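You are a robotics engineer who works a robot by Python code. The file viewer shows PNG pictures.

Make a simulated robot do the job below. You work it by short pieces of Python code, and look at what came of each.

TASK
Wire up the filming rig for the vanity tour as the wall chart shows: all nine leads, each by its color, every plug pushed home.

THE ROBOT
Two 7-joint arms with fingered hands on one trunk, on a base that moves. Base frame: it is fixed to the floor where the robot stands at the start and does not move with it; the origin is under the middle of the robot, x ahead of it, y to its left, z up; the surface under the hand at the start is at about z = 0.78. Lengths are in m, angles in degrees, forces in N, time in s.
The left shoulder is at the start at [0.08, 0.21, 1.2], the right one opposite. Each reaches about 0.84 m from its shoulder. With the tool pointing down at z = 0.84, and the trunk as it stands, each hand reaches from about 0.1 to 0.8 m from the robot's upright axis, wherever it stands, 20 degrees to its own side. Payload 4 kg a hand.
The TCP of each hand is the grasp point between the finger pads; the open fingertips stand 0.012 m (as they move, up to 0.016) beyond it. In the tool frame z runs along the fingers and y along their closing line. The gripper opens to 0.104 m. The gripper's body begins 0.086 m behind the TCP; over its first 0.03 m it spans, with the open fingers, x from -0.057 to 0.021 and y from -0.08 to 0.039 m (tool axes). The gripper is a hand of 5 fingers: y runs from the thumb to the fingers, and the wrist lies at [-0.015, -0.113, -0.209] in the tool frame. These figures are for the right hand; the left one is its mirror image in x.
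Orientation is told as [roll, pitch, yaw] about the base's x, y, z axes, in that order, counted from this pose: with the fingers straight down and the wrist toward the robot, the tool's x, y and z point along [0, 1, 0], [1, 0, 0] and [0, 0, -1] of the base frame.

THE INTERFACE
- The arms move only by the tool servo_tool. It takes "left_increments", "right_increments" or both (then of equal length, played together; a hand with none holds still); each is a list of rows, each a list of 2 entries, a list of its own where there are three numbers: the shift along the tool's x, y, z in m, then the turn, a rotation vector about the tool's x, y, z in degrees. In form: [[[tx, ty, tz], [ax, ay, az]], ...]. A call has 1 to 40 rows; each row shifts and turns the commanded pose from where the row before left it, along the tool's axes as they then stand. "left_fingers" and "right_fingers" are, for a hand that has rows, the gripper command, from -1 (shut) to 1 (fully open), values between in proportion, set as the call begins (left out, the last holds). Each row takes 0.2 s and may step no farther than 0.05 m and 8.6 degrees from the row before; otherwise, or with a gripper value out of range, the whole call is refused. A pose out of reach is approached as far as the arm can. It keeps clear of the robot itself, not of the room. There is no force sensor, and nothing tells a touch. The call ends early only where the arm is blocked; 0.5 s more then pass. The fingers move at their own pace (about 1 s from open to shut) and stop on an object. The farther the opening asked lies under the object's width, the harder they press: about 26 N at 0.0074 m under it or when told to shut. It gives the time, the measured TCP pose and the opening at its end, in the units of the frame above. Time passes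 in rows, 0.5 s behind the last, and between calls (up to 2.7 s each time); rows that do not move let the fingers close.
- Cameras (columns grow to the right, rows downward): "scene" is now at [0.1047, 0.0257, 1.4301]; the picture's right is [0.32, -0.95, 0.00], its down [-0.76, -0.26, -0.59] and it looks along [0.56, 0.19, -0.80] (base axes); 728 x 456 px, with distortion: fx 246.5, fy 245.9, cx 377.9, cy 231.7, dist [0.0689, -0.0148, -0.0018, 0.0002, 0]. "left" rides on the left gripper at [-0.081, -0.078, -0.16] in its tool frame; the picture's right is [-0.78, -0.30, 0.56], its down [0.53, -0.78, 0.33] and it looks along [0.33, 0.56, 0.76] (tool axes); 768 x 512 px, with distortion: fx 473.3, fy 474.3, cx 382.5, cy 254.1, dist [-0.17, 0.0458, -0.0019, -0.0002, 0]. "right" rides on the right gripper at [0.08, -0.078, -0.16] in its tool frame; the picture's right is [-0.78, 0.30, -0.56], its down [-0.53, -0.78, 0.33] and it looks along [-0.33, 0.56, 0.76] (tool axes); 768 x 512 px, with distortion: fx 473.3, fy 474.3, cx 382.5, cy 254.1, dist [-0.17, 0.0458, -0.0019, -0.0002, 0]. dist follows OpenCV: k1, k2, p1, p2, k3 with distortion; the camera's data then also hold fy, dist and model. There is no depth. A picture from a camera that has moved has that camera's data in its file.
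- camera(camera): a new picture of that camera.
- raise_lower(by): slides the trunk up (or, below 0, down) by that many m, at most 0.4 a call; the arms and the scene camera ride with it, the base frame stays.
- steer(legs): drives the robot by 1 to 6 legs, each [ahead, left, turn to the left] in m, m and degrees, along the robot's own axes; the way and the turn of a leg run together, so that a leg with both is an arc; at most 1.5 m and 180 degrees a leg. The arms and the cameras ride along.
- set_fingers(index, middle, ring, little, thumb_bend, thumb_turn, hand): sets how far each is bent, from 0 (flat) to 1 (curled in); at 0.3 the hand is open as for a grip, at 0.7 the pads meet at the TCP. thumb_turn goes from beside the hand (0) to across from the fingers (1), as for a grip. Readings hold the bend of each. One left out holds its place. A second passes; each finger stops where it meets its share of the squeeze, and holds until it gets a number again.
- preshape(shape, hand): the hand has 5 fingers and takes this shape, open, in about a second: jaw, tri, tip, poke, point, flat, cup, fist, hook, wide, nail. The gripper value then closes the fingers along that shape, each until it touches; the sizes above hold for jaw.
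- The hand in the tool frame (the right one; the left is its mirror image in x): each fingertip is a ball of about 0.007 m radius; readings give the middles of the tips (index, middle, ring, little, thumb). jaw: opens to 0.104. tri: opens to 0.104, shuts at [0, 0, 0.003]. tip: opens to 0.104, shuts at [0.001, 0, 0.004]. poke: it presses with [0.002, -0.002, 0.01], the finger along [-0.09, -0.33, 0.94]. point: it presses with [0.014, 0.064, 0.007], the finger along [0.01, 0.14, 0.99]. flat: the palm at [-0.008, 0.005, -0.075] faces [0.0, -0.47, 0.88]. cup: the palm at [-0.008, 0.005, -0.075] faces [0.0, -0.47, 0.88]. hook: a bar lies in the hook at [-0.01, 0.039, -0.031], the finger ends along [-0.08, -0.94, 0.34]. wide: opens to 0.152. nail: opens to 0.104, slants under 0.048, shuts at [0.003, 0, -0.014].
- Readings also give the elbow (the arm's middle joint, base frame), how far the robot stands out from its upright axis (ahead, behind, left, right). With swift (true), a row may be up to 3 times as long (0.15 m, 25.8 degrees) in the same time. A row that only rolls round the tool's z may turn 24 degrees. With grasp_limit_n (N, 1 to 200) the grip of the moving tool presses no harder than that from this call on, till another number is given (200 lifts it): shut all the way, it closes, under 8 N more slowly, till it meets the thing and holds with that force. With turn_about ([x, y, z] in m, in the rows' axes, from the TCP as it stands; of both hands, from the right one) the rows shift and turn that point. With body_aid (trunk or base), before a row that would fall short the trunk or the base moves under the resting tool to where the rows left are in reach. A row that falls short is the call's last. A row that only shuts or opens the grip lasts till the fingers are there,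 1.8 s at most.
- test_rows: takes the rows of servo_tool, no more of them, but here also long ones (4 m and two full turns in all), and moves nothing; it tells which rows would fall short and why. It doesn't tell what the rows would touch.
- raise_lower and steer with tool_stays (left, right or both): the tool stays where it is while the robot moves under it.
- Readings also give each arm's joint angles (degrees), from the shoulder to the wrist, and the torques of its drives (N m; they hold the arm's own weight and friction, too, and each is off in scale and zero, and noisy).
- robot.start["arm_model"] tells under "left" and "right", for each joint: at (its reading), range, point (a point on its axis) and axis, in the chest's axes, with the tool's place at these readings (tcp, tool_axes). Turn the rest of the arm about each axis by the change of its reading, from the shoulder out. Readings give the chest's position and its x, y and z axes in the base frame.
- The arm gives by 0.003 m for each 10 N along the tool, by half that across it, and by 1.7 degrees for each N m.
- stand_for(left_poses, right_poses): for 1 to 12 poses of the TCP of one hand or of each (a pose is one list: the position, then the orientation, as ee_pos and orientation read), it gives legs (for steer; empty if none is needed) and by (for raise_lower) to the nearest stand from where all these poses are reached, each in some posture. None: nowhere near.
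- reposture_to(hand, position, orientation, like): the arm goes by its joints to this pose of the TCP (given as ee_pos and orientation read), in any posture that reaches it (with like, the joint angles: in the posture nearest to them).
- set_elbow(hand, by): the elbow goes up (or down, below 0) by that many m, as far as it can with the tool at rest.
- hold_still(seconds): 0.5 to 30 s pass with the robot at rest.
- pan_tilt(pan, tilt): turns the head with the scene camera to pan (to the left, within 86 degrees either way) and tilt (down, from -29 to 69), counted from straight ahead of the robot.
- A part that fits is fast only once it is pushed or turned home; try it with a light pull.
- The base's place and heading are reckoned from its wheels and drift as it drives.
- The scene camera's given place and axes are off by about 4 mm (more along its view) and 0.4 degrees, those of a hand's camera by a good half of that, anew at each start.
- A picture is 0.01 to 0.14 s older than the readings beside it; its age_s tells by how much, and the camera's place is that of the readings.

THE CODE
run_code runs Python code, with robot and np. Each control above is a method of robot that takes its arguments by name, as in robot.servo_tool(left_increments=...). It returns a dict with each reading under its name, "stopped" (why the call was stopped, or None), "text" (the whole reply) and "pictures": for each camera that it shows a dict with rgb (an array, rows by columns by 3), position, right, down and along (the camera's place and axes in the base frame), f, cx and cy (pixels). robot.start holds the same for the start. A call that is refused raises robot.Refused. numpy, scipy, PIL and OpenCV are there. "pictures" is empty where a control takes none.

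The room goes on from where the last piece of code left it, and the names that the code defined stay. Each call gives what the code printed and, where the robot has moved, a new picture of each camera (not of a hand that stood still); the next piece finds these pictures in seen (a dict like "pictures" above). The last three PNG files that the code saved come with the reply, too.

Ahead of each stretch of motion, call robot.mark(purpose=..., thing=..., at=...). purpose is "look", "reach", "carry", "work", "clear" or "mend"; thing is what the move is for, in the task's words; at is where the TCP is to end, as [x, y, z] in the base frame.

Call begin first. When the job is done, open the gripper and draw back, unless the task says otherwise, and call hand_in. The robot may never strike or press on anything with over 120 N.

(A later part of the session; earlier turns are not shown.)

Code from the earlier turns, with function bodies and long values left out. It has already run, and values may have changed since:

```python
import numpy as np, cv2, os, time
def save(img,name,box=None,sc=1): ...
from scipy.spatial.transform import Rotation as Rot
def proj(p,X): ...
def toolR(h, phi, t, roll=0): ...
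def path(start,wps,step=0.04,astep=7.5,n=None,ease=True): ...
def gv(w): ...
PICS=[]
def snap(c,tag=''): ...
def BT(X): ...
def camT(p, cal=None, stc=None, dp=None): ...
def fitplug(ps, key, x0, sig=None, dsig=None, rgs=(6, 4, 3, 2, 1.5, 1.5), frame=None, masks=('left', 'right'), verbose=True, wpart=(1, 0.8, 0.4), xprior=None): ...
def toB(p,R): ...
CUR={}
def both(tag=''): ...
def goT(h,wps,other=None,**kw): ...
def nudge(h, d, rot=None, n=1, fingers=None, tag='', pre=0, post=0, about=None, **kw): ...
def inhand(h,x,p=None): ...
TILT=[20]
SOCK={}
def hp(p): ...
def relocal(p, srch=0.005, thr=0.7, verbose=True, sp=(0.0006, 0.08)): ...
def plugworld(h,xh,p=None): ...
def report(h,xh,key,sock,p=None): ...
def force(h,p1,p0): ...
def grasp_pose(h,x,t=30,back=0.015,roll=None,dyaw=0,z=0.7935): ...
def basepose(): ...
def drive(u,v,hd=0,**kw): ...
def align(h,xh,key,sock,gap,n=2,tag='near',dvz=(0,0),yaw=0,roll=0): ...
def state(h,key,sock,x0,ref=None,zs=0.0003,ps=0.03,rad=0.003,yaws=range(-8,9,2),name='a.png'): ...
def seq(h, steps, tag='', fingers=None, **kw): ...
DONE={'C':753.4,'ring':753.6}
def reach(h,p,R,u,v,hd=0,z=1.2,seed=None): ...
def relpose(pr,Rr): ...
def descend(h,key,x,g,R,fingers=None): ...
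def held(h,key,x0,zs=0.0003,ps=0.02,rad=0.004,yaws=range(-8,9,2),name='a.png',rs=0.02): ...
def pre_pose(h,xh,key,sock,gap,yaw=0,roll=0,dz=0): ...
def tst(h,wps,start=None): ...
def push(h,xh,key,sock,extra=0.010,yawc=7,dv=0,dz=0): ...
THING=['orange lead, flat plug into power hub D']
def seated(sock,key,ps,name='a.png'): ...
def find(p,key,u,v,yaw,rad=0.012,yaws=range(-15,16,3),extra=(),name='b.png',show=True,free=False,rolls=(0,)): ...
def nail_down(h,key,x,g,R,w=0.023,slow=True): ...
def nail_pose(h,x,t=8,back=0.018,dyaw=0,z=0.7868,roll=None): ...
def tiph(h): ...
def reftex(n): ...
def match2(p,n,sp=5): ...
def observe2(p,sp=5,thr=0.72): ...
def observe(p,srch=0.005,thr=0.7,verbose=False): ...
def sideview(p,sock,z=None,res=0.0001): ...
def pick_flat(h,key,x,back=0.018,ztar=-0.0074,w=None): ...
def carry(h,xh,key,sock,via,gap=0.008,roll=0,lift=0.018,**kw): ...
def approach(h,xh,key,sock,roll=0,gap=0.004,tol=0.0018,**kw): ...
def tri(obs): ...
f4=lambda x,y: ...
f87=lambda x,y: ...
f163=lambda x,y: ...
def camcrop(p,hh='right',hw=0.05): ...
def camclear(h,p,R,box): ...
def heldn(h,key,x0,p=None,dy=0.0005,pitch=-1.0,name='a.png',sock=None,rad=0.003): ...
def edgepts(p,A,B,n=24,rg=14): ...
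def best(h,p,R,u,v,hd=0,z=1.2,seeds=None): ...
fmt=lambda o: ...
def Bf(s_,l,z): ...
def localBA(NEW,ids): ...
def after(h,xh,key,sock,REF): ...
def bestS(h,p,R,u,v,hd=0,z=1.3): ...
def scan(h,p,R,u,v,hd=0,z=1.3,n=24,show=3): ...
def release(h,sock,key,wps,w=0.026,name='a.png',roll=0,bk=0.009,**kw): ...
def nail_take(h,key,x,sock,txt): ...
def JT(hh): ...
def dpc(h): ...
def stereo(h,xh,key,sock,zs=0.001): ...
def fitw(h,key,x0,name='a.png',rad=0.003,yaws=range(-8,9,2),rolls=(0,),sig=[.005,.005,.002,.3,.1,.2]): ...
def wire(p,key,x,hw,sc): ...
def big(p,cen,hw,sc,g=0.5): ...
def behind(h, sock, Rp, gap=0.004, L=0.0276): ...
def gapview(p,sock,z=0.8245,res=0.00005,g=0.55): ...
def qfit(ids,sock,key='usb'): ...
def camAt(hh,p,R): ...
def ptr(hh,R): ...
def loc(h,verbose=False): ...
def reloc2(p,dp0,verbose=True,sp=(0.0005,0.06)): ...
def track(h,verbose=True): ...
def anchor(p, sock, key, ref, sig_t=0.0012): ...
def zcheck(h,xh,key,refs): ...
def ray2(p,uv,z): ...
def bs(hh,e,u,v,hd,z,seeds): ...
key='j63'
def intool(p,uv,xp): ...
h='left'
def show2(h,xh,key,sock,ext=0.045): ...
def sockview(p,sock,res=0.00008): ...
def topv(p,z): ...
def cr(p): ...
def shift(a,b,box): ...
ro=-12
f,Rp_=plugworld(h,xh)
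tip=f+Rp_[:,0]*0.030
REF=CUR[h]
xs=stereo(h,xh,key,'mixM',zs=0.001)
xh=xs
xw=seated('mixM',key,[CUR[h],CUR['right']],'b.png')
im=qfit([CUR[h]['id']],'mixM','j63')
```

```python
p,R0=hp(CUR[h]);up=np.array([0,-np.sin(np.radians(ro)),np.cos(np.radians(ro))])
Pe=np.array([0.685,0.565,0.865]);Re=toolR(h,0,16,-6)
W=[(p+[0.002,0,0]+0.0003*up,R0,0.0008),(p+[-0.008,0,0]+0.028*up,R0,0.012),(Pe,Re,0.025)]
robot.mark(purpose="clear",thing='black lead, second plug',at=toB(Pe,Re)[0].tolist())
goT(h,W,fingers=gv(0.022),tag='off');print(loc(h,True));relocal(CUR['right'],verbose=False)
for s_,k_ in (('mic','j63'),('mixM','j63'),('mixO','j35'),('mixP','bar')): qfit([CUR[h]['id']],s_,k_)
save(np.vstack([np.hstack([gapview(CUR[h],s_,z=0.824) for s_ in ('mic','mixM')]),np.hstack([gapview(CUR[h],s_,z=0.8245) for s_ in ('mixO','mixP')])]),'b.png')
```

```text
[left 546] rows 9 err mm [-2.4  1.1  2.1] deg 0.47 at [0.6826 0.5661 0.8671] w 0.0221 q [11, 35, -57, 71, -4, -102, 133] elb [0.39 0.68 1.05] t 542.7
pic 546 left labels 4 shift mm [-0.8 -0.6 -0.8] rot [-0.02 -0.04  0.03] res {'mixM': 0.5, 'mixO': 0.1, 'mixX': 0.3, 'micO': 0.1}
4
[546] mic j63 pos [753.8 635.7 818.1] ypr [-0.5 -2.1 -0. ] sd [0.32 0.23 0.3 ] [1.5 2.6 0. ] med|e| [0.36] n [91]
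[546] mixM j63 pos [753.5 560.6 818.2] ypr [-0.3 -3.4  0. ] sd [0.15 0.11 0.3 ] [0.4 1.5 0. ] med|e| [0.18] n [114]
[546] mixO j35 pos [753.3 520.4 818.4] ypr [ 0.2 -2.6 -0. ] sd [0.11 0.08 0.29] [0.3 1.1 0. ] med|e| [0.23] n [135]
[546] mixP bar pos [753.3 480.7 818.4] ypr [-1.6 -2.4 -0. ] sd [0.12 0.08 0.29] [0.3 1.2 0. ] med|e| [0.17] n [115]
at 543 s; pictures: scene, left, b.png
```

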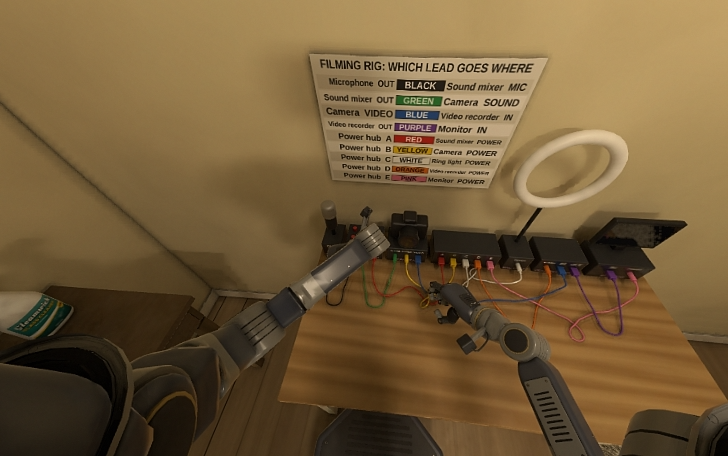

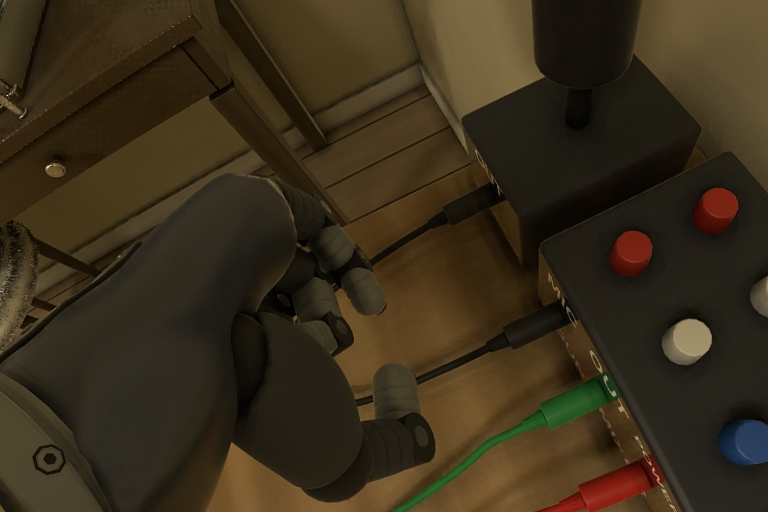

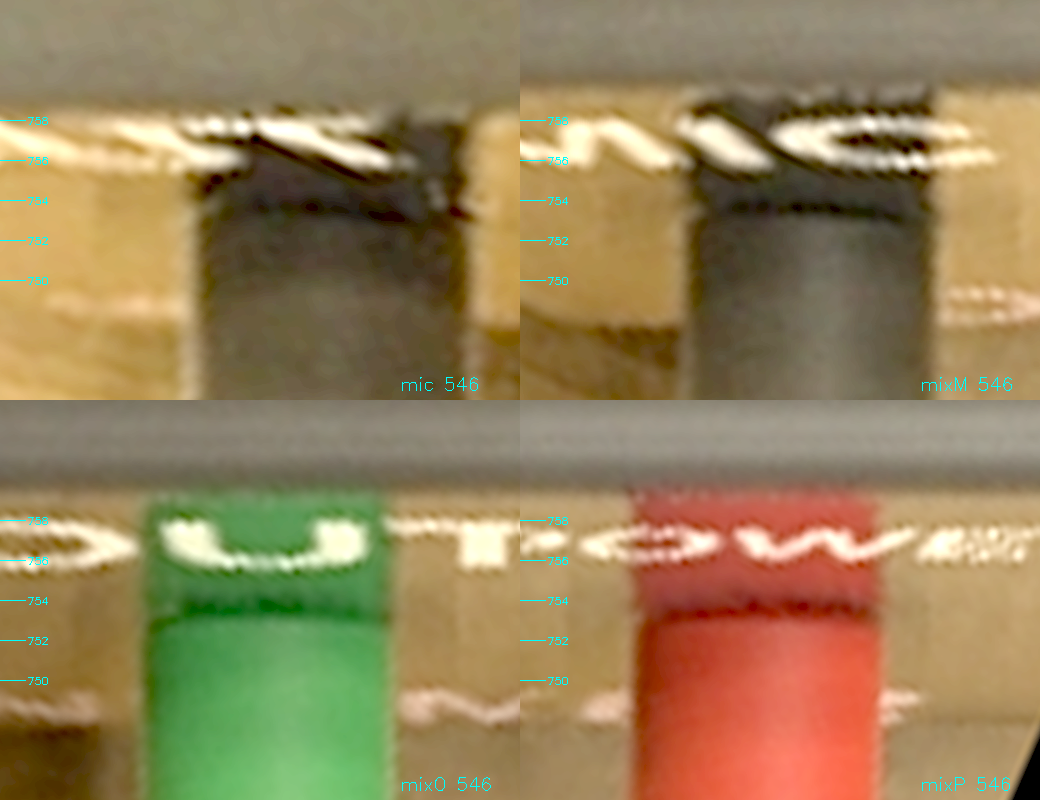

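```python
for i in (388,390,392,396,433):
    relocal(PICS[i],verbose=False);o=[]
    for s_,k_ in (('camP','bar'),('A','usb'),('B','usb'),('C','usb'),('D','usb'),('E','usb'),('ring','bar')):
        uv=proj(camT(PICS[i]),SOCK[s_]+[-0.012,0,0])[0]
        if 25<uv[0]<740 and 14<uv[1]<495:
            xw,_,_=fitplug([PICS[i]],k_,np.r_[SOCK[s_]+[-0.0008,0,0],0,0,0],sig=[.005,.0005,.0003,.08,.05,.08],rgs=(3,2,1.5,1.2),verbose=False);o.append('%s %.1f(%.0f)'%(s_,xw[0]*1e3,np.degrees(xw[3])))
    print(i,o)
save(np.vstack([np.hstack([gapview(PICS[392],s_) for s_ in 'ABC']),np.hstack([gapview(PICS[392],'D'),gapview(PICS[392],'E'),gapview(PICS[392],'camP')])]),'a.png')
```

```text
388 ['camP 753.1(0)', 'A 753.4(-0)', 'B 753.2(-2)', 'C 753.3(0)', 'D 753.1(-2)', 'E 753.5(1)']
390 ['camP 753.0(0)', 'A 753.4(-1)', 'B 753.2(-2)', 'C 753.2(1)', 'D 752.9(-1)', 'E 753.6(0)']
392 ['camP 752.9(0)', 'A 753.3(-1)', 'B 753.1(-1)', 'C 753.2(0)', 'D 753.1(-2)', 'E 753.4(-0)']
396 ['camP 752.9(-0)', 'A 753.4(2)', 'B 753.3(-1)', 'C 753.4(-1)', 'D 753.3(-2)', 'E 754.6(-2)']
433 ['B 753.6(-2)', 'C 753.5(1)', 'D 753.1(-1)', 'E 753.7(1)', 'ring 753.7(1)']
at 543 s; pictures: a.png
```

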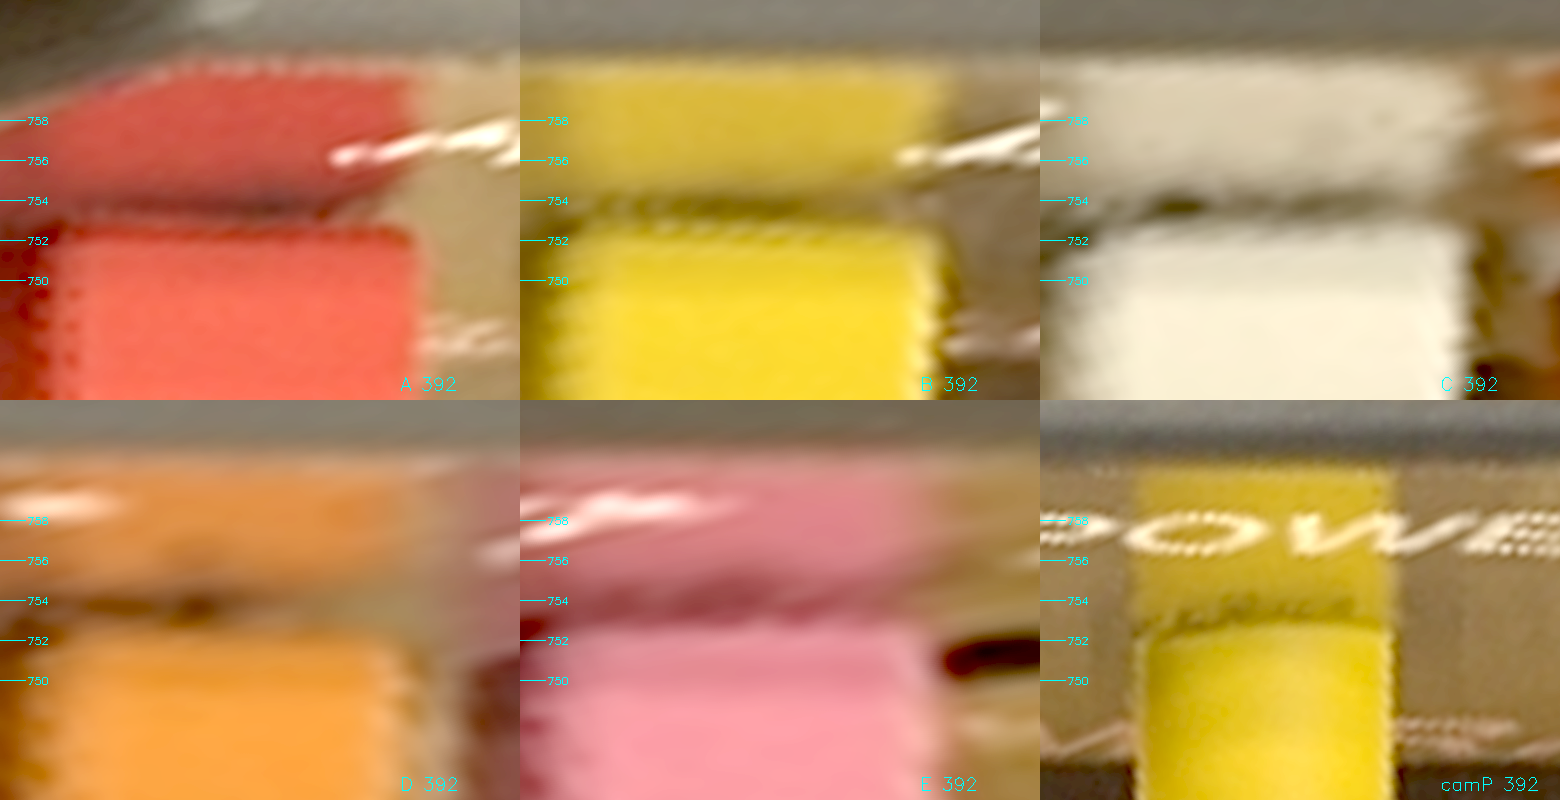

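```python
import inspect
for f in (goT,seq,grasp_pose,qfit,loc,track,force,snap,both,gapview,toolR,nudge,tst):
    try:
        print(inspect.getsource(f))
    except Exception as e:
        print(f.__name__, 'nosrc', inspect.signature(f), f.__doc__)
print(SOCK); print(DONE); print(THING)
print(hp('left'), hp('right'))
```

```text
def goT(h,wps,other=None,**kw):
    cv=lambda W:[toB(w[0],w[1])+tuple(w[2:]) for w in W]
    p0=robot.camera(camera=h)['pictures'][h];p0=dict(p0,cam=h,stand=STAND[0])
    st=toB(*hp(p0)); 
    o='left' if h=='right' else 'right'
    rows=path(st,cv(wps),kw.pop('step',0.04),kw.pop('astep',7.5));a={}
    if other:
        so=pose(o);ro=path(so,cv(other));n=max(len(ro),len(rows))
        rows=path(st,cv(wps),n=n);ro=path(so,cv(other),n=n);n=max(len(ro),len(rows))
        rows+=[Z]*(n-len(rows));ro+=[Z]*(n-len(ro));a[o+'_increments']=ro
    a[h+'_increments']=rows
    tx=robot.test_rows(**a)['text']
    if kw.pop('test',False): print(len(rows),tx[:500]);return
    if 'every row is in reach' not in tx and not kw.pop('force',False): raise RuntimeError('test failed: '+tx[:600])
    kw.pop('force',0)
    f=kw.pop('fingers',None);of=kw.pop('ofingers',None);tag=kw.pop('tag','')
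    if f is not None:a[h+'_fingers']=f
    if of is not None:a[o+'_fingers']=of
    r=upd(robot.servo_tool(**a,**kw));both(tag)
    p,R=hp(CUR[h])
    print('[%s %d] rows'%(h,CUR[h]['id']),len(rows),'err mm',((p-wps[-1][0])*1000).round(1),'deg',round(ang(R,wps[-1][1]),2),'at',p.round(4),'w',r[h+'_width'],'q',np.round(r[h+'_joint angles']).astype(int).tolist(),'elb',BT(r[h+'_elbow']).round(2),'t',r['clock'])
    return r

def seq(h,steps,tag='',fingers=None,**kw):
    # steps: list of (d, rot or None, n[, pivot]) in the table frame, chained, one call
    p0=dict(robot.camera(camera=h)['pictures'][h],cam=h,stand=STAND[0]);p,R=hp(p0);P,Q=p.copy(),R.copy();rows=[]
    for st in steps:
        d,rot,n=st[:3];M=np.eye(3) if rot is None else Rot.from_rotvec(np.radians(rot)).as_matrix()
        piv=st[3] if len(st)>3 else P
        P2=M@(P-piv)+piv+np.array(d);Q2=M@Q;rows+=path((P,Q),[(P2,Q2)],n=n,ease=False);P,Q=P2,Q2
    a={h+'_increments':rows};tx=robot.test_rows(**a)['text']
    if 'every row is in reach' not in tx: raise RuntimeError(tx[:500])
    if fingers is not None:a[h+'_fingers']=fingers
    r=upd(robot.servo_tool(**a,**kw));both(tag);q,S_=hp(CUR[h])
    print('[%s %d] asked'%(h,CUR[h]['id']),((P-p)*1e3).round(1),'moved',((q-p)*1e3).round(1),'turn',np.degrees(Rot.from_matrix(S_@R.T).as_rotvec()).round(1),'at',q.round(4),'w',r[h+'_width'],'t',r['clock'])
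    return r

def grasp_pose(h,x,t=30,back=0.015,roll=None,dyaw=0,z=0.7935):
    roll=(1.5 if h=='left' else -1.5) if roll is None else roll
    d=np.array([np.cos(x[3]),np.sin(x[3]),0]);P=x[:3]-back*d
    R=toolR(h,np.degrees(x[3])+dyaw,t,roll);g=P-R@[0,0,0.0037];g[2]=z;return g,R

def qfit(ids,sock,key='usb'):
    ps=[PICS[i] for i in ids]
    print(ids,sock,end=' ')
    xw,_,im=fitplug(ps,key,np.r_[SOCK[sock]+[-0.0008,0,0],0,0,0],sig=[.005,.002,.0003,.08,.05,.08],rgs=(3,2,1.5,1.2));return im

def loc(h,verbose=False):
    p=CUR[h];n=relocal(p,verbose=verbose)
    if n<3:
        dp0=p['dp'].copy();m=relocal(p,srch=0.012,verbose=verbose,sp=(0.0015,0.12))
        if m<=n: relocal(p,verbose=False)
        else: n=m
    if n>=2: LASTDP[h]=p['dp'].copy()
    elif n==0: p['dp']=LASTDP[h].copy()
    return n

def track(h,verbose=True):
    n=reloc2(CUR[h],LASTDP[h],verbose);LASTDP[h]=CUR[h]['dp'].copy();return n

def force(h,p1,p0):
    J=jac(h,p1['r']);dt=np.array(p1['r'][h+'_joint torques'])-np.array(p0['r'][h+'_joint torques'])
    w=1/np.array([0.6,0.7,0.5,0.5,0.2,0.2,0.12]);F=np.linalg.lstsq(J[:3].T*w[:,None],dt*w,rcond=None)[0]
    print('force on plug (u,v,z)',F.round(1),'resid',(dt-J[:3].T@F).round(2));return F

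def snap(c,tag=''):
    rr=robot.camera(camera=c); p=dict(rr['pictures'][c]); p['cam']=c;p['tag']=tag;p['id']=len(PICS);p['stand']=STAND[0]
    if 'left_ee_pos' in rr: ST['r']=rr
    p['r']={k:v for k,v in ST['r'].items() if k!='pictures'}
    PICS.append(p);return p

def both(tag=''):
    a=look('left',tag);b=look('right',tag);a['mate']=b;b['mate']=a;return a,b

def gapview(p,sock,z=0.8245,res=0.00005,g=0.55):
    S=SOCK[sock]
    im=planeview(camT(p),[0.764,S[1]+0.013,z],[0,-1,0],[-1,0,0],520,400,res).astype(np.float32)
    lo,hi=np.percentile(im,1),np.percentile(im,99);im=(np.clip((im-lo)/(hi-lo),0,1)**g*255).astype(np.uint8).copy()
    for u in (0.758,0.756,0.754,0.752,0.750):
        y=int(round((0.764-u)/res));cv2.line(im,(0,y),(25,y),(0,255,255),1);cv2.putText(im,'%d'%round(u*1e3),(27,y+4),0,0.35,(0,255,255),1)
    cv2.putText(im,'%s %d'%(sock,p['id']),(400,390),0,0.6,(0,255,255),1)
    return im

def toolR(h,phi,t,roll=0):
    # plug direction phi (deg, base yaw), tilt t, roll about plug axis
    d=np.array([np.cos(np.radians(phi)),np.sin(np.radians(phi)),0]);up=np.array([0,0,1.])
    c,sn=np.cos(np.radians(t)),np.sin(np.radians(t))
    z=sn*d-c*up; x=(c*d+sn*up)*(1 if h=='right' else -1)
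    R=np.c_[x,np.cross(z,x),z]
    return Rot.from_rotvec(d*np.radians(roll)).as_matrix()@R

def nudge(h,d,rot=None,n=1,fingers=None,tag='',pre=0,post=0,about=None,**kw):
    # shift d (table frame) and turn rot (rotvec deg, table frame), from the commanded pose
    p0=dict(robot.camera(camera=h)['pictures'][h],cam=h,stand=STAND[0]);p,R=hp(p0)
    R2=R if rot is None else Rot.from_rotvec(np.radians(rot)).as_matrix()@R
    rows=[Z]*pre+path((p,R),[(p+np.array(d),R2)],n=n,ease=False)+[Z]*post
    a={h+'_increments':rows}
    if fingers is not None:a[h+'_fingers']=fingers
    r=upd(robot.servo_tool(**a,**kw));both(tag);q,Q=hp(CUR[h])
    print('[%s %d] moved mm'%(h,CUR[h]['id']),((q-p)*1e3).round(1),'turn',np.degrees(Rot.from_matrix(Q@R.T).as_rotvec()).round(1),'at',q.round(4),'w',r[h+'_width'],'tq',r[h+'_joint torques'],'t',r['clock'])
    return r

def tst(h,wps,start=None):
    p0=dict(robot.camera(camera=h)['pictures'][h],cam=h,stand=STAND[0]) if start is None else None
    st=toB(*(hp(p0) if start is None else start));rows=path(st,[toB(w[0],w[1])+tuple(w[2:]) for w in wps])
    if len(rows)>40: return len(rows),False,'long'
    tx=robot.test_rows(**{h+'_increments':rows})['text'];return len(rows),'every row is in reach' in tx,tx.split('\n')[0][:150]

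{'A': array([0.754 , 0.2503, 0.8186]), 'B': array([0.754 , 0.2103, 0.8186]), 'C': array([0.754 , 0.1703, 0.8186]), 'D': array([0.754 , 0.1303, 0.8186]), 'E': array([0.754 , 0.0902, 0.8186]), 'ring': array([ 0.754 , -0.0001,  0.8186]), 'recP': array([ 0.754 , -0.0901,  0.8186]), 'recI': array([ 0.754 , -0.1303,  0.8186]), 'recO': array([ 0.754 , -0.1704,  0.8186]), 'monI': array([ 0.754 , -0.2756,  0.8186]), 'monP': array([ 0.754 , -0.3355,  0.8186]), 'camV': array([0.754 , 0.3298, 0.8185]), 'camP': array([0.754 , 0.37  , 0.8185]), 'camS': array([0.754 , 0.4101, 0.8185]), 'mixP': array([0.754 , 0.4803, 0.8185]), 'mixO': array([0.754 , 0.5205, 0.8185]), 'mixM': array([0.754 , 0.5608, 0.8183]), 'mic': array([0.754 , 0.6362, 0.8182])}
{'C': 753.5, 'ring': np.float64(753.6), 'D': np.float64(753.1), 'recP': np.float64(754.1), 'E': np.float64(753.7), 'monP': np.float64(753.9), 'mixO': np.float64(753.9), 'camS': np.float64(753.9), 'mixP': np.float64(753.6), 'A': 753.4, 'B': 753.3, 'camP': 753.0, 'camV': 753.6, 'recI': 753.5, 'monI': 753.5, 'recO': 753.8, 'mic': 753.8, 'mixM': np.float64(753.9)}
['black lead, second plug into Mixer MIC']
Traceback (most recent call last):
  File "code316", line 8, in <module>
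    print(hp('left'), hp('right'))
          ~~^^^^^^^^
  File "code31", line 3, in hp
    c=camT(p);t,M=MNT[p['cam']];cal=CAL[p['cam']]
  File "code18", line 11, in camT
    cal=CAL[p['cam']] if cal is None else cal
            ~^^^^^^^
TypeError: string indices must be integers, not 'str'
at 543 s; pictures: none, as the robot has not moved
```

```python
a,b=both('final0')
s=snap('scene','final0')
from PIL import Image
Image.fromarray(s['rgb']).resize((1456,912),Image.LANCZOS).save('sc.png')
Image.fromarray(a['rgb']).save('l.png');Image.fromarray(b['rgb']).save('r.png')
print(hp(a),hp(b),a['id'],b['id'])
print([(p['id'],p['cam'],p['tag'],p['stand']) for p in PICS if p['tag'] and ('recI' in p['tag'] or 'press' in p['tag'])][-30:])
```

```text
(array([0.6826, 0.5661, 0.8671]), array([[-0.9626,  0.0065,  0.2708],
       [-0.0218,  0.9946, -0.1016],
       [-0.27  , -0.1037, -0.9572]])) (array([0.5493, 0.3011, 0.8865]), array([[-0.4419,  0.8852,  0.1458],
       [ 0.8372,  0.3485,  0.4214],
       [ 0.3222,  0.3083, -0.8951]])) 548 549
[(190, 'left', 'press', 4), (191, 'right', 'press', 4), (337, 'left', 'press', 8), (338, 'right', 'press', 8), (339, 'left', 'press', 8), (340, 'right', 'press', 8), (341, 'left', 'press', 8), (342, 'right', 'press', 8), (345, 'left', 'press', 8), (346, 'right', 'press', 8)]
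at 543 s; pictures: sc.png, l.png, r.png
```

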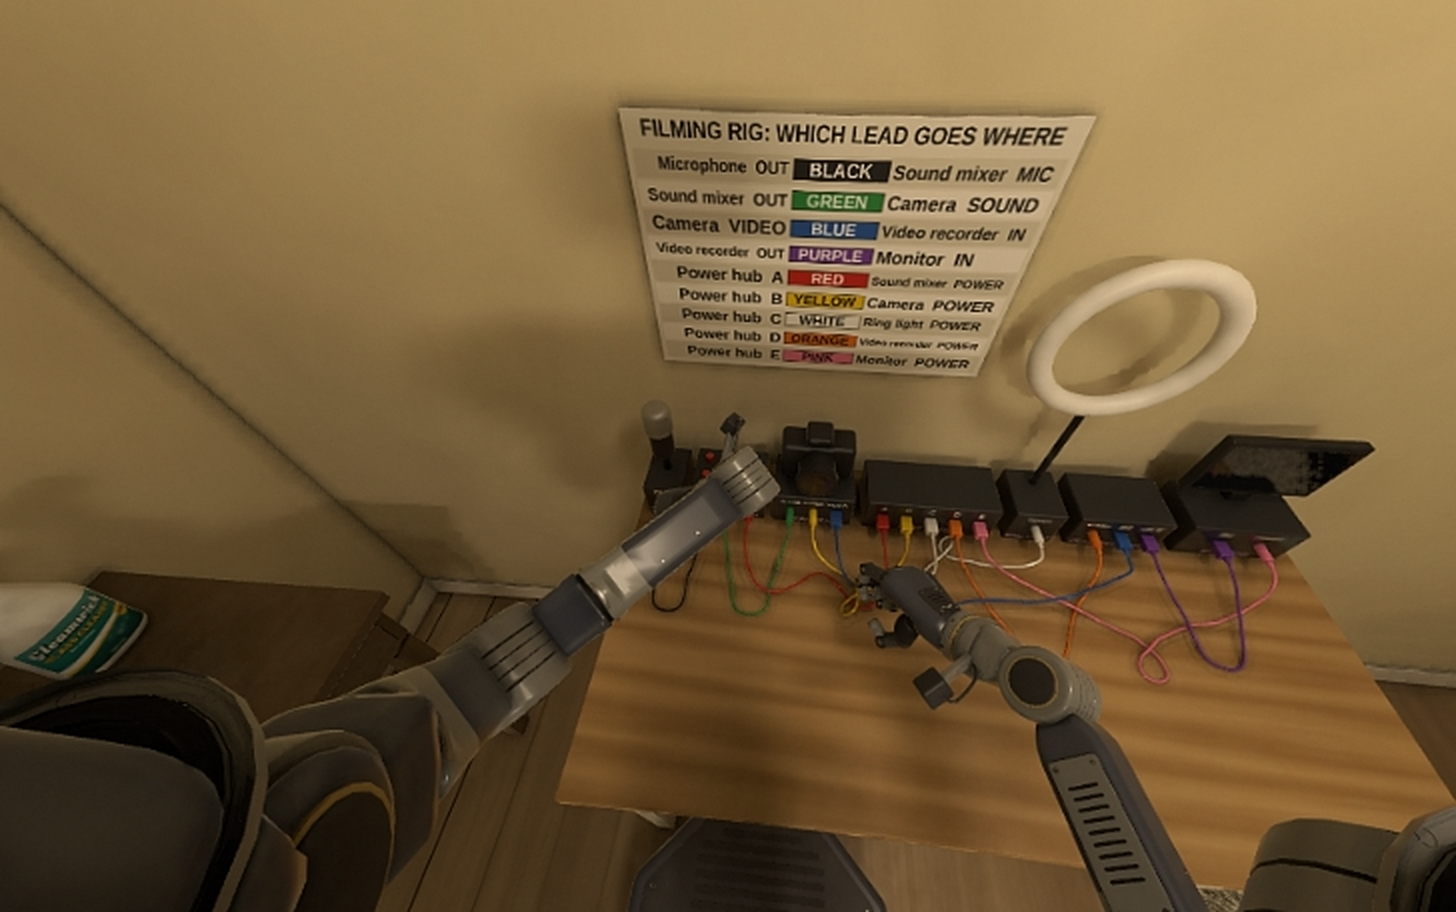

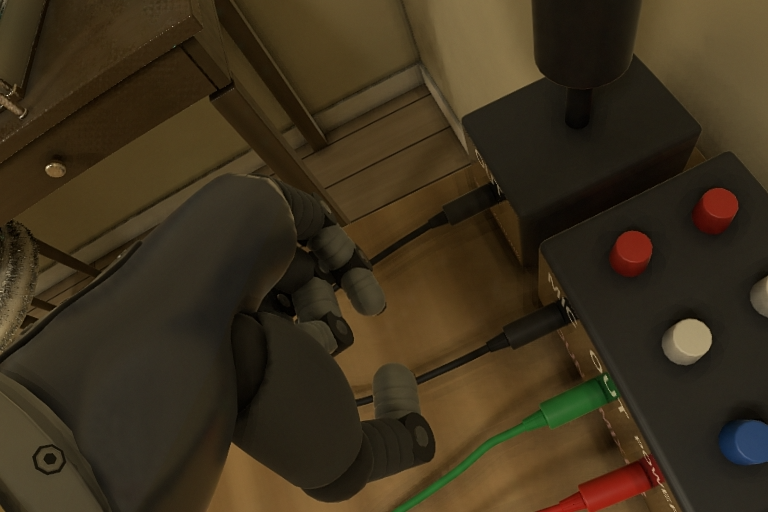

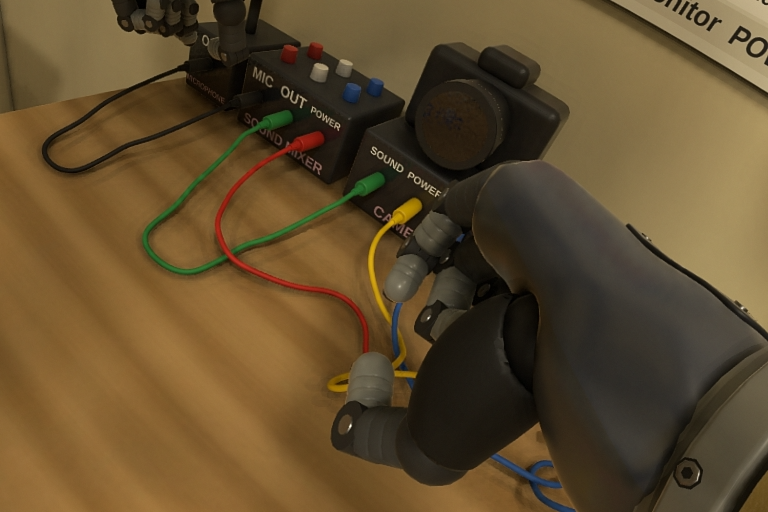

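```python
def desc(R,h):
    # phi,tilt,roll
    from scipy.optimize import least_squares as ls
    f=lambda x:Rot.from_matrix(toolR(h,*x)@R.T).as_rotvec()
    return ls(f,[0,20,0]).x.round(1)
for s_ in ('D','recI','camP'):
    print('==',s_)
    for p in PICS:
        if p['cam'] in('left','right') and 'r' in p:
            try: P,R=hp(p)
            except Exception as e: continue
            if abs(P[1]-SOCK[s_][1])<0.012 and P[0]>0.70 and P[2]<0.87:
                h=p['cam']
                print(p['id'],h,p['tag'],'st',p['stand'],P.round(4),desc(R,h),'w',p['r'].get(h+'_width'),'t',p['r'].get('clock'), np.round(np.array(p['r'][h+'_fingertips'])[[0,4]]*1e3,1).tolist())
```

```text
== D
101 right pre st 3 [0.7181 0.1276 0.8267] [ 0.2 30.5 -0.2] w 0.0111 t 91.6 [[1.9, 13.5, 4.5], [1.5, -15.9, 2.5]]
103 right push st 3 [0.7406 0.1305 0.8275] [-7.8 29.6 -0.5] w 0.0105 t 93.9 [[4.2, 11.1, 4.0], [-1.4, -13.6, 1.7]]
105 right ease st 3 [0.7401 0.1309 0.8266] [-2.5 30.  -0.4] w 0.0099 t 94.7 [[0.8, 10.5, 4.0], [1.8, -14.3, 2.8]]
== recI
409 right pre st 9 [ 0.7118 -0.1336  0.8272] [ 3.1 29.5 -1.5] w 0.0129 t 408.0 [[1.8, 11.8, 3.4], [2.4, -16.0, 2.8]]
412 right near st 9 [ 0.7197 -0.1324  0.8251] [ 1.8 28.2 -0.7] w 0.0129 t 408.7 [[1.8, 11.8, 3.4], [2.4, -16.0, 2.8]]
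414 right enter st 9 [ 0.7264 -0.1333  0.8253] [ 0.3 28.  -0.4] w 0.0124 t 409.9 [[1.0, 11.9, 3.7], [1.1, -15.8, 2.9]]
416 right push st 9 [ 0.7377 -0.1307  0.8263] [-5.1 27.7 -0.3] w 0.01 t 411.9 [[1.0, 11.9, 3.7], [-3.2, -14.1, 2.8]]
418 right pull st 9 [ 0.7345 -0.1323  0.8261] [-0.5 28.2 -0.4] w 0.0103 t 413.5 [[2.4, 12.5, 5.6], [-0.6, -16.5, 3.1]]
420 right pull st 9 [ 0.7338 -0.1315  0.8258] [-0.5 28.2 -0.6] w 0.0109 t 414.2 [[-0.4, 11.6, 4.1], [1.0, -15.3, 2.5]]
422 right seat st 9 [ 0.7355 -0.1327  0.8259] [-1.5 28.  -0.4] w 0.0093 t 415.1 [[-0.1, 13.2, 4.1], [-2.0, -14.6, 3.0]]
475 right at st 10 [ 0.7311 -0.1298  0.8269] [-1.  29.8 -1.3] w 0.0253 t 468.6 [[0.6, 20.2, 2.7], [-0.7, -21.2, 3.0]]
477 right push st 10 [ 0.7367 -0.1306  0.8255] [-5.  29.3 -1. ] w 0.0128 t 470.7 [[0.2, 14.2, 3.9], [-4.0, -13.0, 1.7]]
480 right ease st 10 [ 0.7347 -0.13    0.8247] [-3.6 29.4 -1. ] w 0.0128 t 471.5 [[0.2, 14.2, 3.9], [-0.8, -13.3, 1.3]]
== camP
361 left pre st 8 [0.7094 0.374  0.8068] [ 2.8  7.6 11.9] w 0.0057 t 352.3 [[-4.4, 8.8, -13.7], [-2.7, -12.3, -15.9]]
363 left watch st 8 [0.7089 0.3754 0.8069] [ 2.8  7.6 11.9] w 0.0057 t 354.1 [[-4.4, 8.8, -13.7], [-2.7, -12.3, -15.9]]
365 left watch st 8 [0.7089 0.3751 0.8069] [ 2.8  7.6 11.9] w 0.0057 t 355.6 [[-4.4, 8.8, -13.7], [-2.6, -12.6, -15.6]]
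367 left near st 8 [0.7188 0.3741 0.808 ] [ 0.9  7.  11.9] w 0.0057 t 356.5 [[-4.4, 8.8, -13.7], [-2.6, -12.6, -15.6]]
369 left push st 8 [0.7345 0.3718 0.8084] [ 2.8  6.7 12. ] w 0.0057 t 358.6 [[-4.4, 8.8, -13.7], [-0.9, -11.5, -15.5]]
372 left pull st 8 [0.7306 0.3733 0.8079] [ 1.1  7.  11.9] w 0.0055 t 359.6 [[-4.4, 8.8, -13.7], [-2.6, -12.4, -16.3]]
at 543 s; pictures: none, as the robot has not moved
```

```python
h='left';TILT[0]=8
Rg=toolR(h,1,9,7)
mid=np.array([-0.0035,-0.0018,-0.015])
tipsW=np.array([0.7350,0.3690,0.8225])
Pg=tipsW-Rg@mid;print(Pg)
Ppre=Pg+[-0.014,0,0.026]
W=[(np.array([0.683,0.47,0.868]),toolR(h,0.5,12,0)),(np.array([0.70,0.385,0.853]),Rg),(Ppre,Rg,0.02)]
print(tst(h,W))
robot.mark(purpose='reach',thing='yellow lead, plug in Camera POWER (last press home)',at=toB(Pg,Rg)[0].tolist())
goT(h,W,fingers=gv(0.022),tag='camP above')
loc(h,True);loc('right',True)
im=qfit([CUR[h]['id']],'camP','bar')
save(CUR[h]['rgb'],'l.png');save(gapview(CUR[h],'camP',z=0.8185),'g.png');save(CUR['right']['rgb'],'r.png')
```

```text
[0.7338 0.3726 0.8075]
(8, False, 'left hand would fall short: row 6, 7, 8 (row 6: joint 4 at its end (1 is at the shoulder); short by 0.023 m and 2.0 degrees; the last pose is in reach')
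Traceback (most recent call last):
  File "code319", line 10, in <module>
    goT(h,W,fingers=gv(0.022),tag='camP above')
    ~~~^^^^^^^^^^^^^^^^^^^^^^^^^^^^^^^^^^^^^^^^
  File "code25", line 21, in goT
    if 'every row is in reach' not in tx and not kw.pop('force',False): raise RuntimeError('test failed: '+tx[:600])
                                                                        ^^^^^^^^^^^^^^^^^^^^^^^^^^^^^^^^^^^^^^^^^^^^
RuntimeError: test failed: left hand would fall short: row 6, 7, 8 (row 6: joint 4 at its end (1 is at the shoulder); short by 0.023 m and 2.0 degrees; the last pose is in reach with the trunk moved by -0.2 m; with body_aid the robot looks for a place from which the rows are in reach)
left fingertips at the last pose, as now bent (base frame): [[0.67, 0.465, 0.848], [0.657, 0.437, 0.877], [0.641, 0.431, 0.881], [0.63, 0.427, 0.886], [0.675, 0.428, 0.845]]
at 543 s; pictures: scene
```

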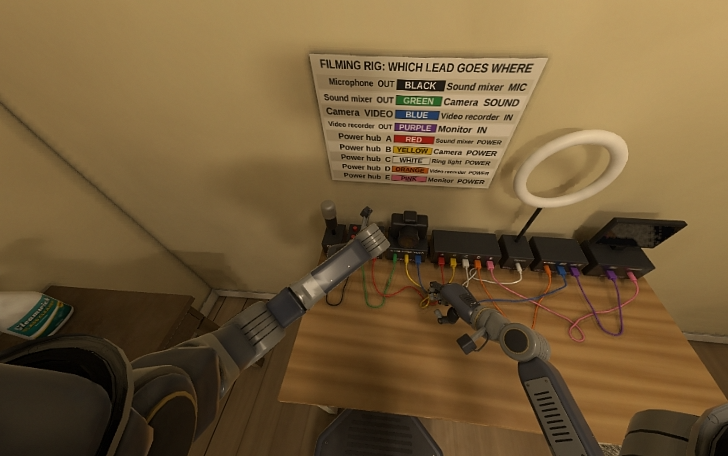

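```python
h='right'
midR=np.array([0.0035,-0.0018,-0.015])
for (ph,t,ro) in [(-1,9,-7),(-1,12,-4),(-1,16,0),(-1,16,6),(-1,20,4)]:
    Rg=toolR(h,ph,t,ro);Pg=np.array([0.7350,0.3708,0.8225])-Rg@midR;Ppre=Pg+[-0.014,0,0.026]
    W=[(np.array([0.66,0.35,0.872]),toolR(h,25,14,-8)),(Ppre,Rg,0.025),(Pg,Rg,0.015),(Pg+[0.013,0,0],toolR(h,ph-3,t,ro),0.015)]
    WL=[(np.array([0.52,0.66,0.95]),toolR('left',-45,16,0))]
    st=toB(*hp(CUR[h]));rows=path(st,[toB(w[0],w[1])+tuple(w[2:]) for w in W])
    ro_=path(toB(*hp(CUR['left'])),[toB(w[0],w[1]) for w in WL],n=len(rows))
    print((ph,t,ro),Pg.round(4),len(rows),robot.test_rows(right_increments=rows,left_increments=ro_)['text'][:260])
print(CUR['right']['r']['right_joint angles'],CUR['right']['r']['left_joint angles'])
# earlier right-hand nail grips on round plugs
for s_ in ('ring','recP','monP','mixP','mixO','camS','mic','mixM'):
    print('==',s_)
    for p in PICS:
        if p['cam'] in('left','right') and 'r' in p and p['tag'] in('near','push','pull','ease','seat'):
            P,R=hp(p)
            if abs(P[1]-SOCK[s_][1])<0.012 and P[0]>0.70 and P[2]<0.87:
                hh=p['cam']
                print(p['id'],hh,p['tag'],'st',p['stand'],P.round(4),desc(R,hh),'w',p['r'].get(hh+'_width'), np.round(np.array(p['r'][hh+'_fingertips'])[[0,4]]*1e3,1).tolist())
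```

```text
(-1, 9, -7) [0.7338 0.3672 0.8075] 20 right hand would fall short: row 17, 18, 19, 20 (row 17: joint 4 at its end (1 is at the shoulder); short by 0.004 m and 1.0 degrees; the last pose is in reach with the trunk moved by -0.15 m; with body_aid the robot looks for a place from which the rows are i
(-1, 12, -4) [0.7346 0.3679 0.8073] 20 right hand would fall short: row 19, 20 (row 19: joint 4 at its end (1 is at the shoulder); short by 0.012 m and 2.0 degrees; the last pose is in reach with the trunk moved by -0.2 m; with body_aid the robot looks for a place from which the rows are in reach)

(-1, 16, 0) [0.7357 0.369  0.8071] 20 right hand would fall short: row 20 (row 20: joint 4 at its end (1 is at the shoulder); short by 0.005 m and 1.0 degrees; the last pose is in reach with the trunk moved by -0.15 m; with body_aid the robot looks for a place from which the rows are in reach)
lef
(-1, 16, 6) [0.7358 0.3706 0.807 ] 20 every row is in reach
left fingertips at the last pose, as now bent (base frame): [[0.453, 0.728, 0.961], [0.423, 0.723, 0.992], [0.407, 0.731, 0.994], [0.396, 0.737, 0.998], [0.429, 0.699, 0.963]]
right fingertips at the last pose, as now bent (base frame): [
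(-1, 20, 4) [0.7368 0.37   0.8071] 20 every row is in reach
left fingertips at the last pose, as now bent (base frame): [[0.453, 0.728, 0.961], [0.423, 0.723, 0.992], [0.407, 0.731, 0.994], [0.396, 0.737, 0.998], [0.429, 0.699, 0.963]]
right fingertips at the last pose, as now bent (base frame): [
[-48.8, -26.3, 41.4, 106.3, 59.1, -40.1, -29.6] [11.2, 35.4, -57.0, 71.2, -4.0, -101.8, 132.7]
== ring
69 left near st 2 [0.7233 0.003  0.8079] [3.3 8.1 0.4] w 0.0048 [[-6.9, 8.4, -13.5], [-4.0, -12.7, -15.0]]
71 left near st 2 [0.7242 0.0031 0.8095] [10.3  7.6  2.1] w 0.005 [[-5.9, 7.7, -12.9], [-4.0, -12.7, -15.0]]
77 left near st 2 [0.7234 0.0014 0.8111] [ 2.7  6.7 -0. ] w 0.0054 [[-6.1, 7.7, -13.4], [-4.6, -12.7, -15.2]]
79 left push st 2 [0.7325 0.0036 0.8077] [2.8 6.6 0.2] w 0.0055 [[-6.1, 7.7, -13.4], [-2.9, -13.7, -14.3]]
83 left ease st 2 [0.741  0.0019 0.8102] [2.5 6.8 0.1] w 0.0049 [[-5.6, 8.4, -12.7], [-2.3, -12.1, -15.7]]
== recP
121 right near st 3 [ 0.7217 -0.089   0.8026] [ 3.4 16.3  9.5] w 0.0063 [[3.0, 10.1, -13.1], [3.1, -12.9, -16.6]]
123 right push st 3 [ 0.7392 -0.0913  0.8026] [-0.8 15.8  9.9] w 0.0057 [[7.1, 7.2, -14.4], [0.9, -11.8, -15.6]]
131 right push st 3 [ 0.7387 -0.0893  0.8045] [-6.2  8.3 13.5] w 0.005 [[4.2, 8.0, -12.8], [-1.0, -11.1, -16.9]]
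133 right ease st 3 [ 0.7388 -0.0889  0.8069] [-4.4  8.6 13.7] w 0.0044 [[4.2, 8.0, -12.8], [-1.0, -11.1, -16.9]]
== monP
176 right near st 4 [ 0.7184 -0.342   0.8091] [ -1.9   8.1 -28.9] w 0.0054 [[3.5, 8.7, -14.6], [2.8, -12.6, -16.0]]
178 right push st 4 [ 0.7358 -0.3445  0.8103] [ -5.2   7.3 -29.3] w 0.0055 [[3.5, 8.7, -14.6], [0.8, -12.3, -16.2]]
180 right pull st 4 [ 0.7336 -0.3441  0.8102] [ -1.9   7.4 -29. ] w 0.0054 [[3.5, 8.7, -14.6], [3.0, -11.5, -15.3]]
== mixP
268 right near st 7 [0.7182 0.4808 0.8065] [-6.5  6.  11.5] w 0.0051 [[4.8, 8.5, -13.3], [1.9, -12.3, -15.8]]
270 right push st 7 [0.7335 0.4813 0.8056] [-7.9  6.  11.5] w 0.0054 [[4.8, 8.5, -13.3], [1.9, -12.3, -15.8]]
272 right pull st 7 [0.7321 0.4803 0.8057] [-6.5  6.2 11.7] w 0.0055 [[4.8, 8.5, -13.3], [3.9, -12.1, -16.4]]
== mixO
238 left push st 6 [0.7331 0.5191 0.8073] [ 3.8  6.3 -9.7] w 0.0042 [[-3.9, 8.3, -13.5], [-0.8, -12.4, -16.3]]
240 left pull st 6 [0.732  0.5192 0.8081] [-0.2  7.1 -9.8] w 0.0041 [[-3.9, 8.3, -13.5], [-4.1, -12.4, -14.6]]
== camS
249 right push st 7 [0.7366 0.4081 0.8077] [-4.8  6.5  3.7] w 0.0046 [[4.1, 8.8, -13.0], [-0.3, -11.6, -15.1]]
251 right pull st 7 [0.7362 0.4076 0.8095] [-2.4  7.3  3.7] w 0.0043 [[3.3, 8.0, -12.6], [1.9, -12.0, -14.4]]
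== mic
521 left push st 11 [0.7342 0.636  0.8075] [ 1.4  6.3 -0.1] w 0.0049 [[-4.2, 9.3, -13.3], [-1.3, -12.3, -16.0]]
523 left pull st 11 [0.7334 0.6365 0.8091] [ 0.5  6.8 -0.1] w 0.0049 [[-4.2, 9.3, -13.3], [-3.6, -11.8, -16.0]]
== mixM
542 left push st 11 [0.7363 0.558  0.8062] [  4.1   6.1 -11.8] w 0.0053 [[-3.9, 8.7, -13.7], [0.1, -11.0, -16.9]]
544 left pull st 11 [0.7341 0.5595 0.8059] [  3.    6.4 -11.8] w 0.005 [[-4.2, 8.1, -13.3], [-1.7, -12.2, -16.2]]
at 543 s; pictures: scene
```

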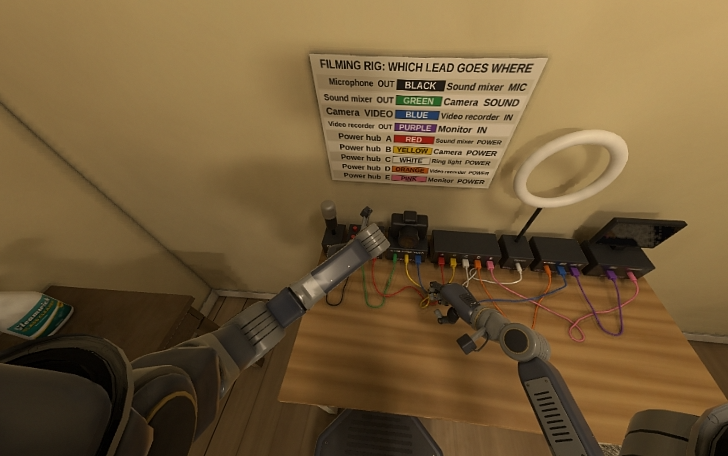

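```python
h='right'
Rg=toolR(h,-1,17,6);Pg=np.array([0.7350,0.3706,0.8225])-Rg@midR;Ppre=Pg+[-0.014,0,0.026]
W=[(np.array([0.665,0.355,0.872]),toolR(h,20,17,0)),(Ppre,Rg,0.025)]
WL=[(np.array([0.64,0.60,0.90]),toolR('left',-10,16,-4)),(np.array([0.52,0.68,0.95]),toolR('left',-45,16,0))]
robot.mark(purpose='reach',thing='yellow lead, plug in Camera POWER (last press home)',at=toB(Pg,Rg)[0].tolist())
r=goT(h,W,other=WL,fingers=gv(0.022),ofingers=1,tag='camP above')
print(BT(r['left_elbow']).round(2),np.round(np.array(r['right_fingertips'])*1e3,1).tolist())
loc(h,True)
im=qfit([CUR[h]['id']],'camP','bar')
save(im,'f.png');save(gapview(CUR[h],'camP',z=0.8185),'g.png')
```

```text
[right 552] rows 17 err mm [ 0.3  1.3 -0.7] deg 0.37 at [0.7224 0.3717 0.8323] w 0.0221 q [-27, 42, -12, 40, -25, -90, 135] elb [0.4  0.29 1.06] t 547.2
[0.18 0.86 1.11] [[1.7, 18.3, -13.2], [-9.2, -4.2, -47.0], [-25.4, -7.0, -55.4], [-36.1, -8.7, -61.7], [1.9, -18.6, -15.0]]
pic 552 no labels
pic 552 no labels
[552] camP bar pos [753.7 371.  818.5] ypr [ 0.1 -0.6  0. ] sd [0.21 0.12 0.29] [0.8 2.4 0. ] med|e| [0.18] n [107]
at 548 s; pictures: scene, right, left, f.png, g.png
```

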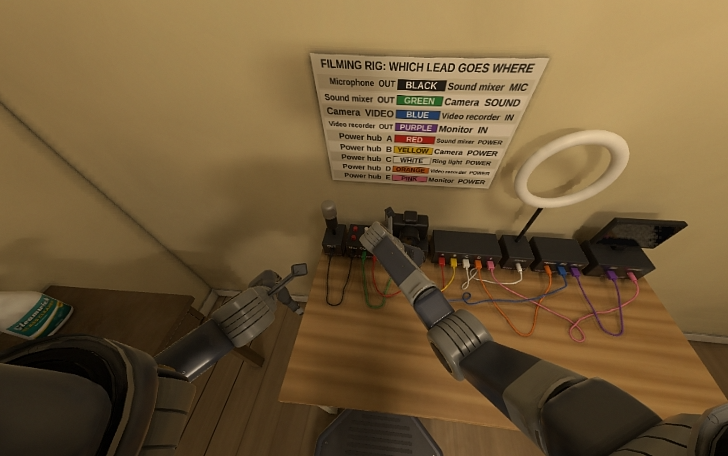

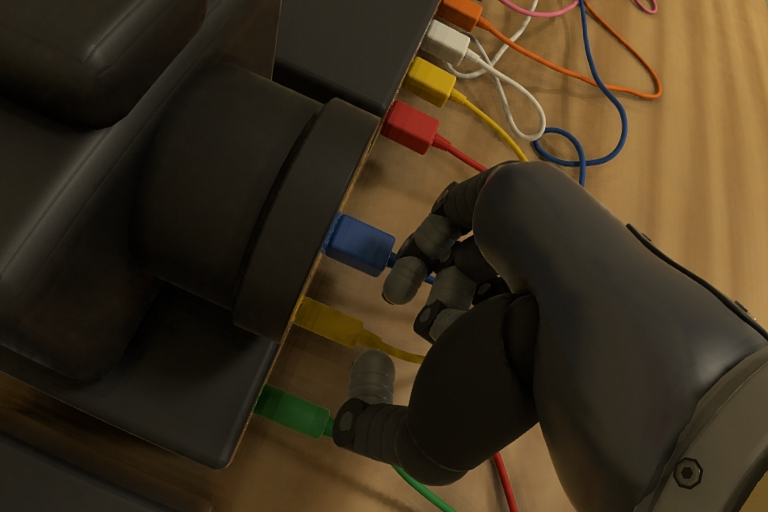

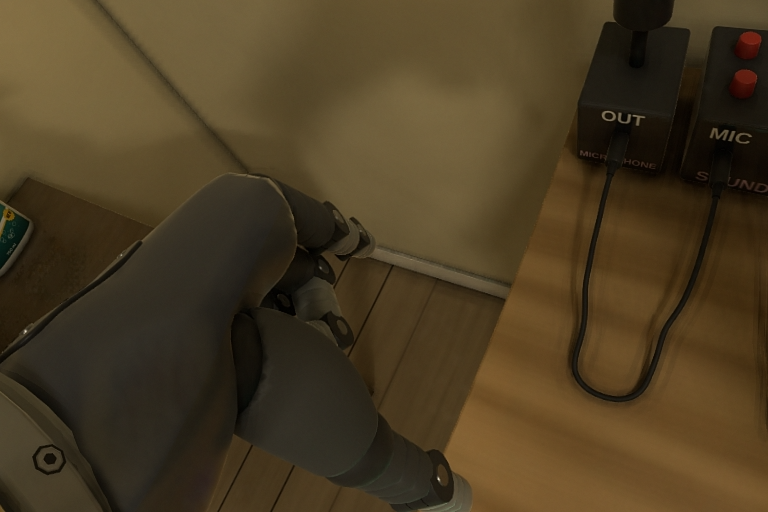

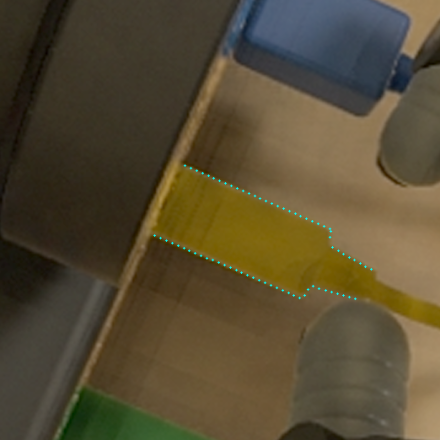

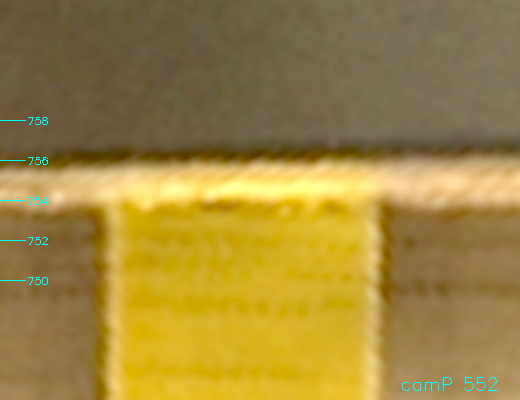

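```python
i=CUR['right']['id']
for s_,k in (('camS','j35'),('camV','hdmi'),('camP','bar'),('A','usb'),('B','usb')):
    try: qfit([i],s_,k)
    except Exception as e: print(s_,e)
print(camT(CUR['right'])['position'])
g=np.vstack([np.hstack([gapview(CUR['right'],s_,z=0.8185) for s_ in ('camS','camP','camV')])])
save(g,'g.png')
save(CUR['right']['rgb'],'c.png',box=(230,200,400,450),sc=5)
```

```text
[552] camS j35 pos [753.8 410.8 818.4] ypr [-0.5 -3.8 -0. ] sd [0.18 0.11 0.3 ] [0.5 2.4 0. ] med|e| [0.37] n [109]
[552] camV hdmi pos [753.6 330.9 818.4] ypr [ 0.3 -0.8 -4.5] sd [0.1  0.19 0.29] [0.8 1.5 2. ] med|e| [0.05] n [98]
[552] camP bar pos [753.7 371.  818.5] ypr [ 0.1 -0.6  0. ] sd [0.21 0.12 0.29] [0.8 2.4 0. ] med|e| [0.18] n [107]
[552] A usb pos [753.7 251.1 818.6] ypr [-1.1 -0.5 -1.3] sd [0.13 0.3  0.3 ] [1.3 1.5 1.4] med|e| [0.1] n [102]
[552] B usb pos [753.7 211.3 818.6] ypr [-4.5  1.1 -2.1] sd [0.17 0.38 0.29] [1.7 1.6 1.3] med|e| [0.11] n [97]
[0.7523 0.4328 1.0138]
at 548 s; pictures: g.png, c.png
```

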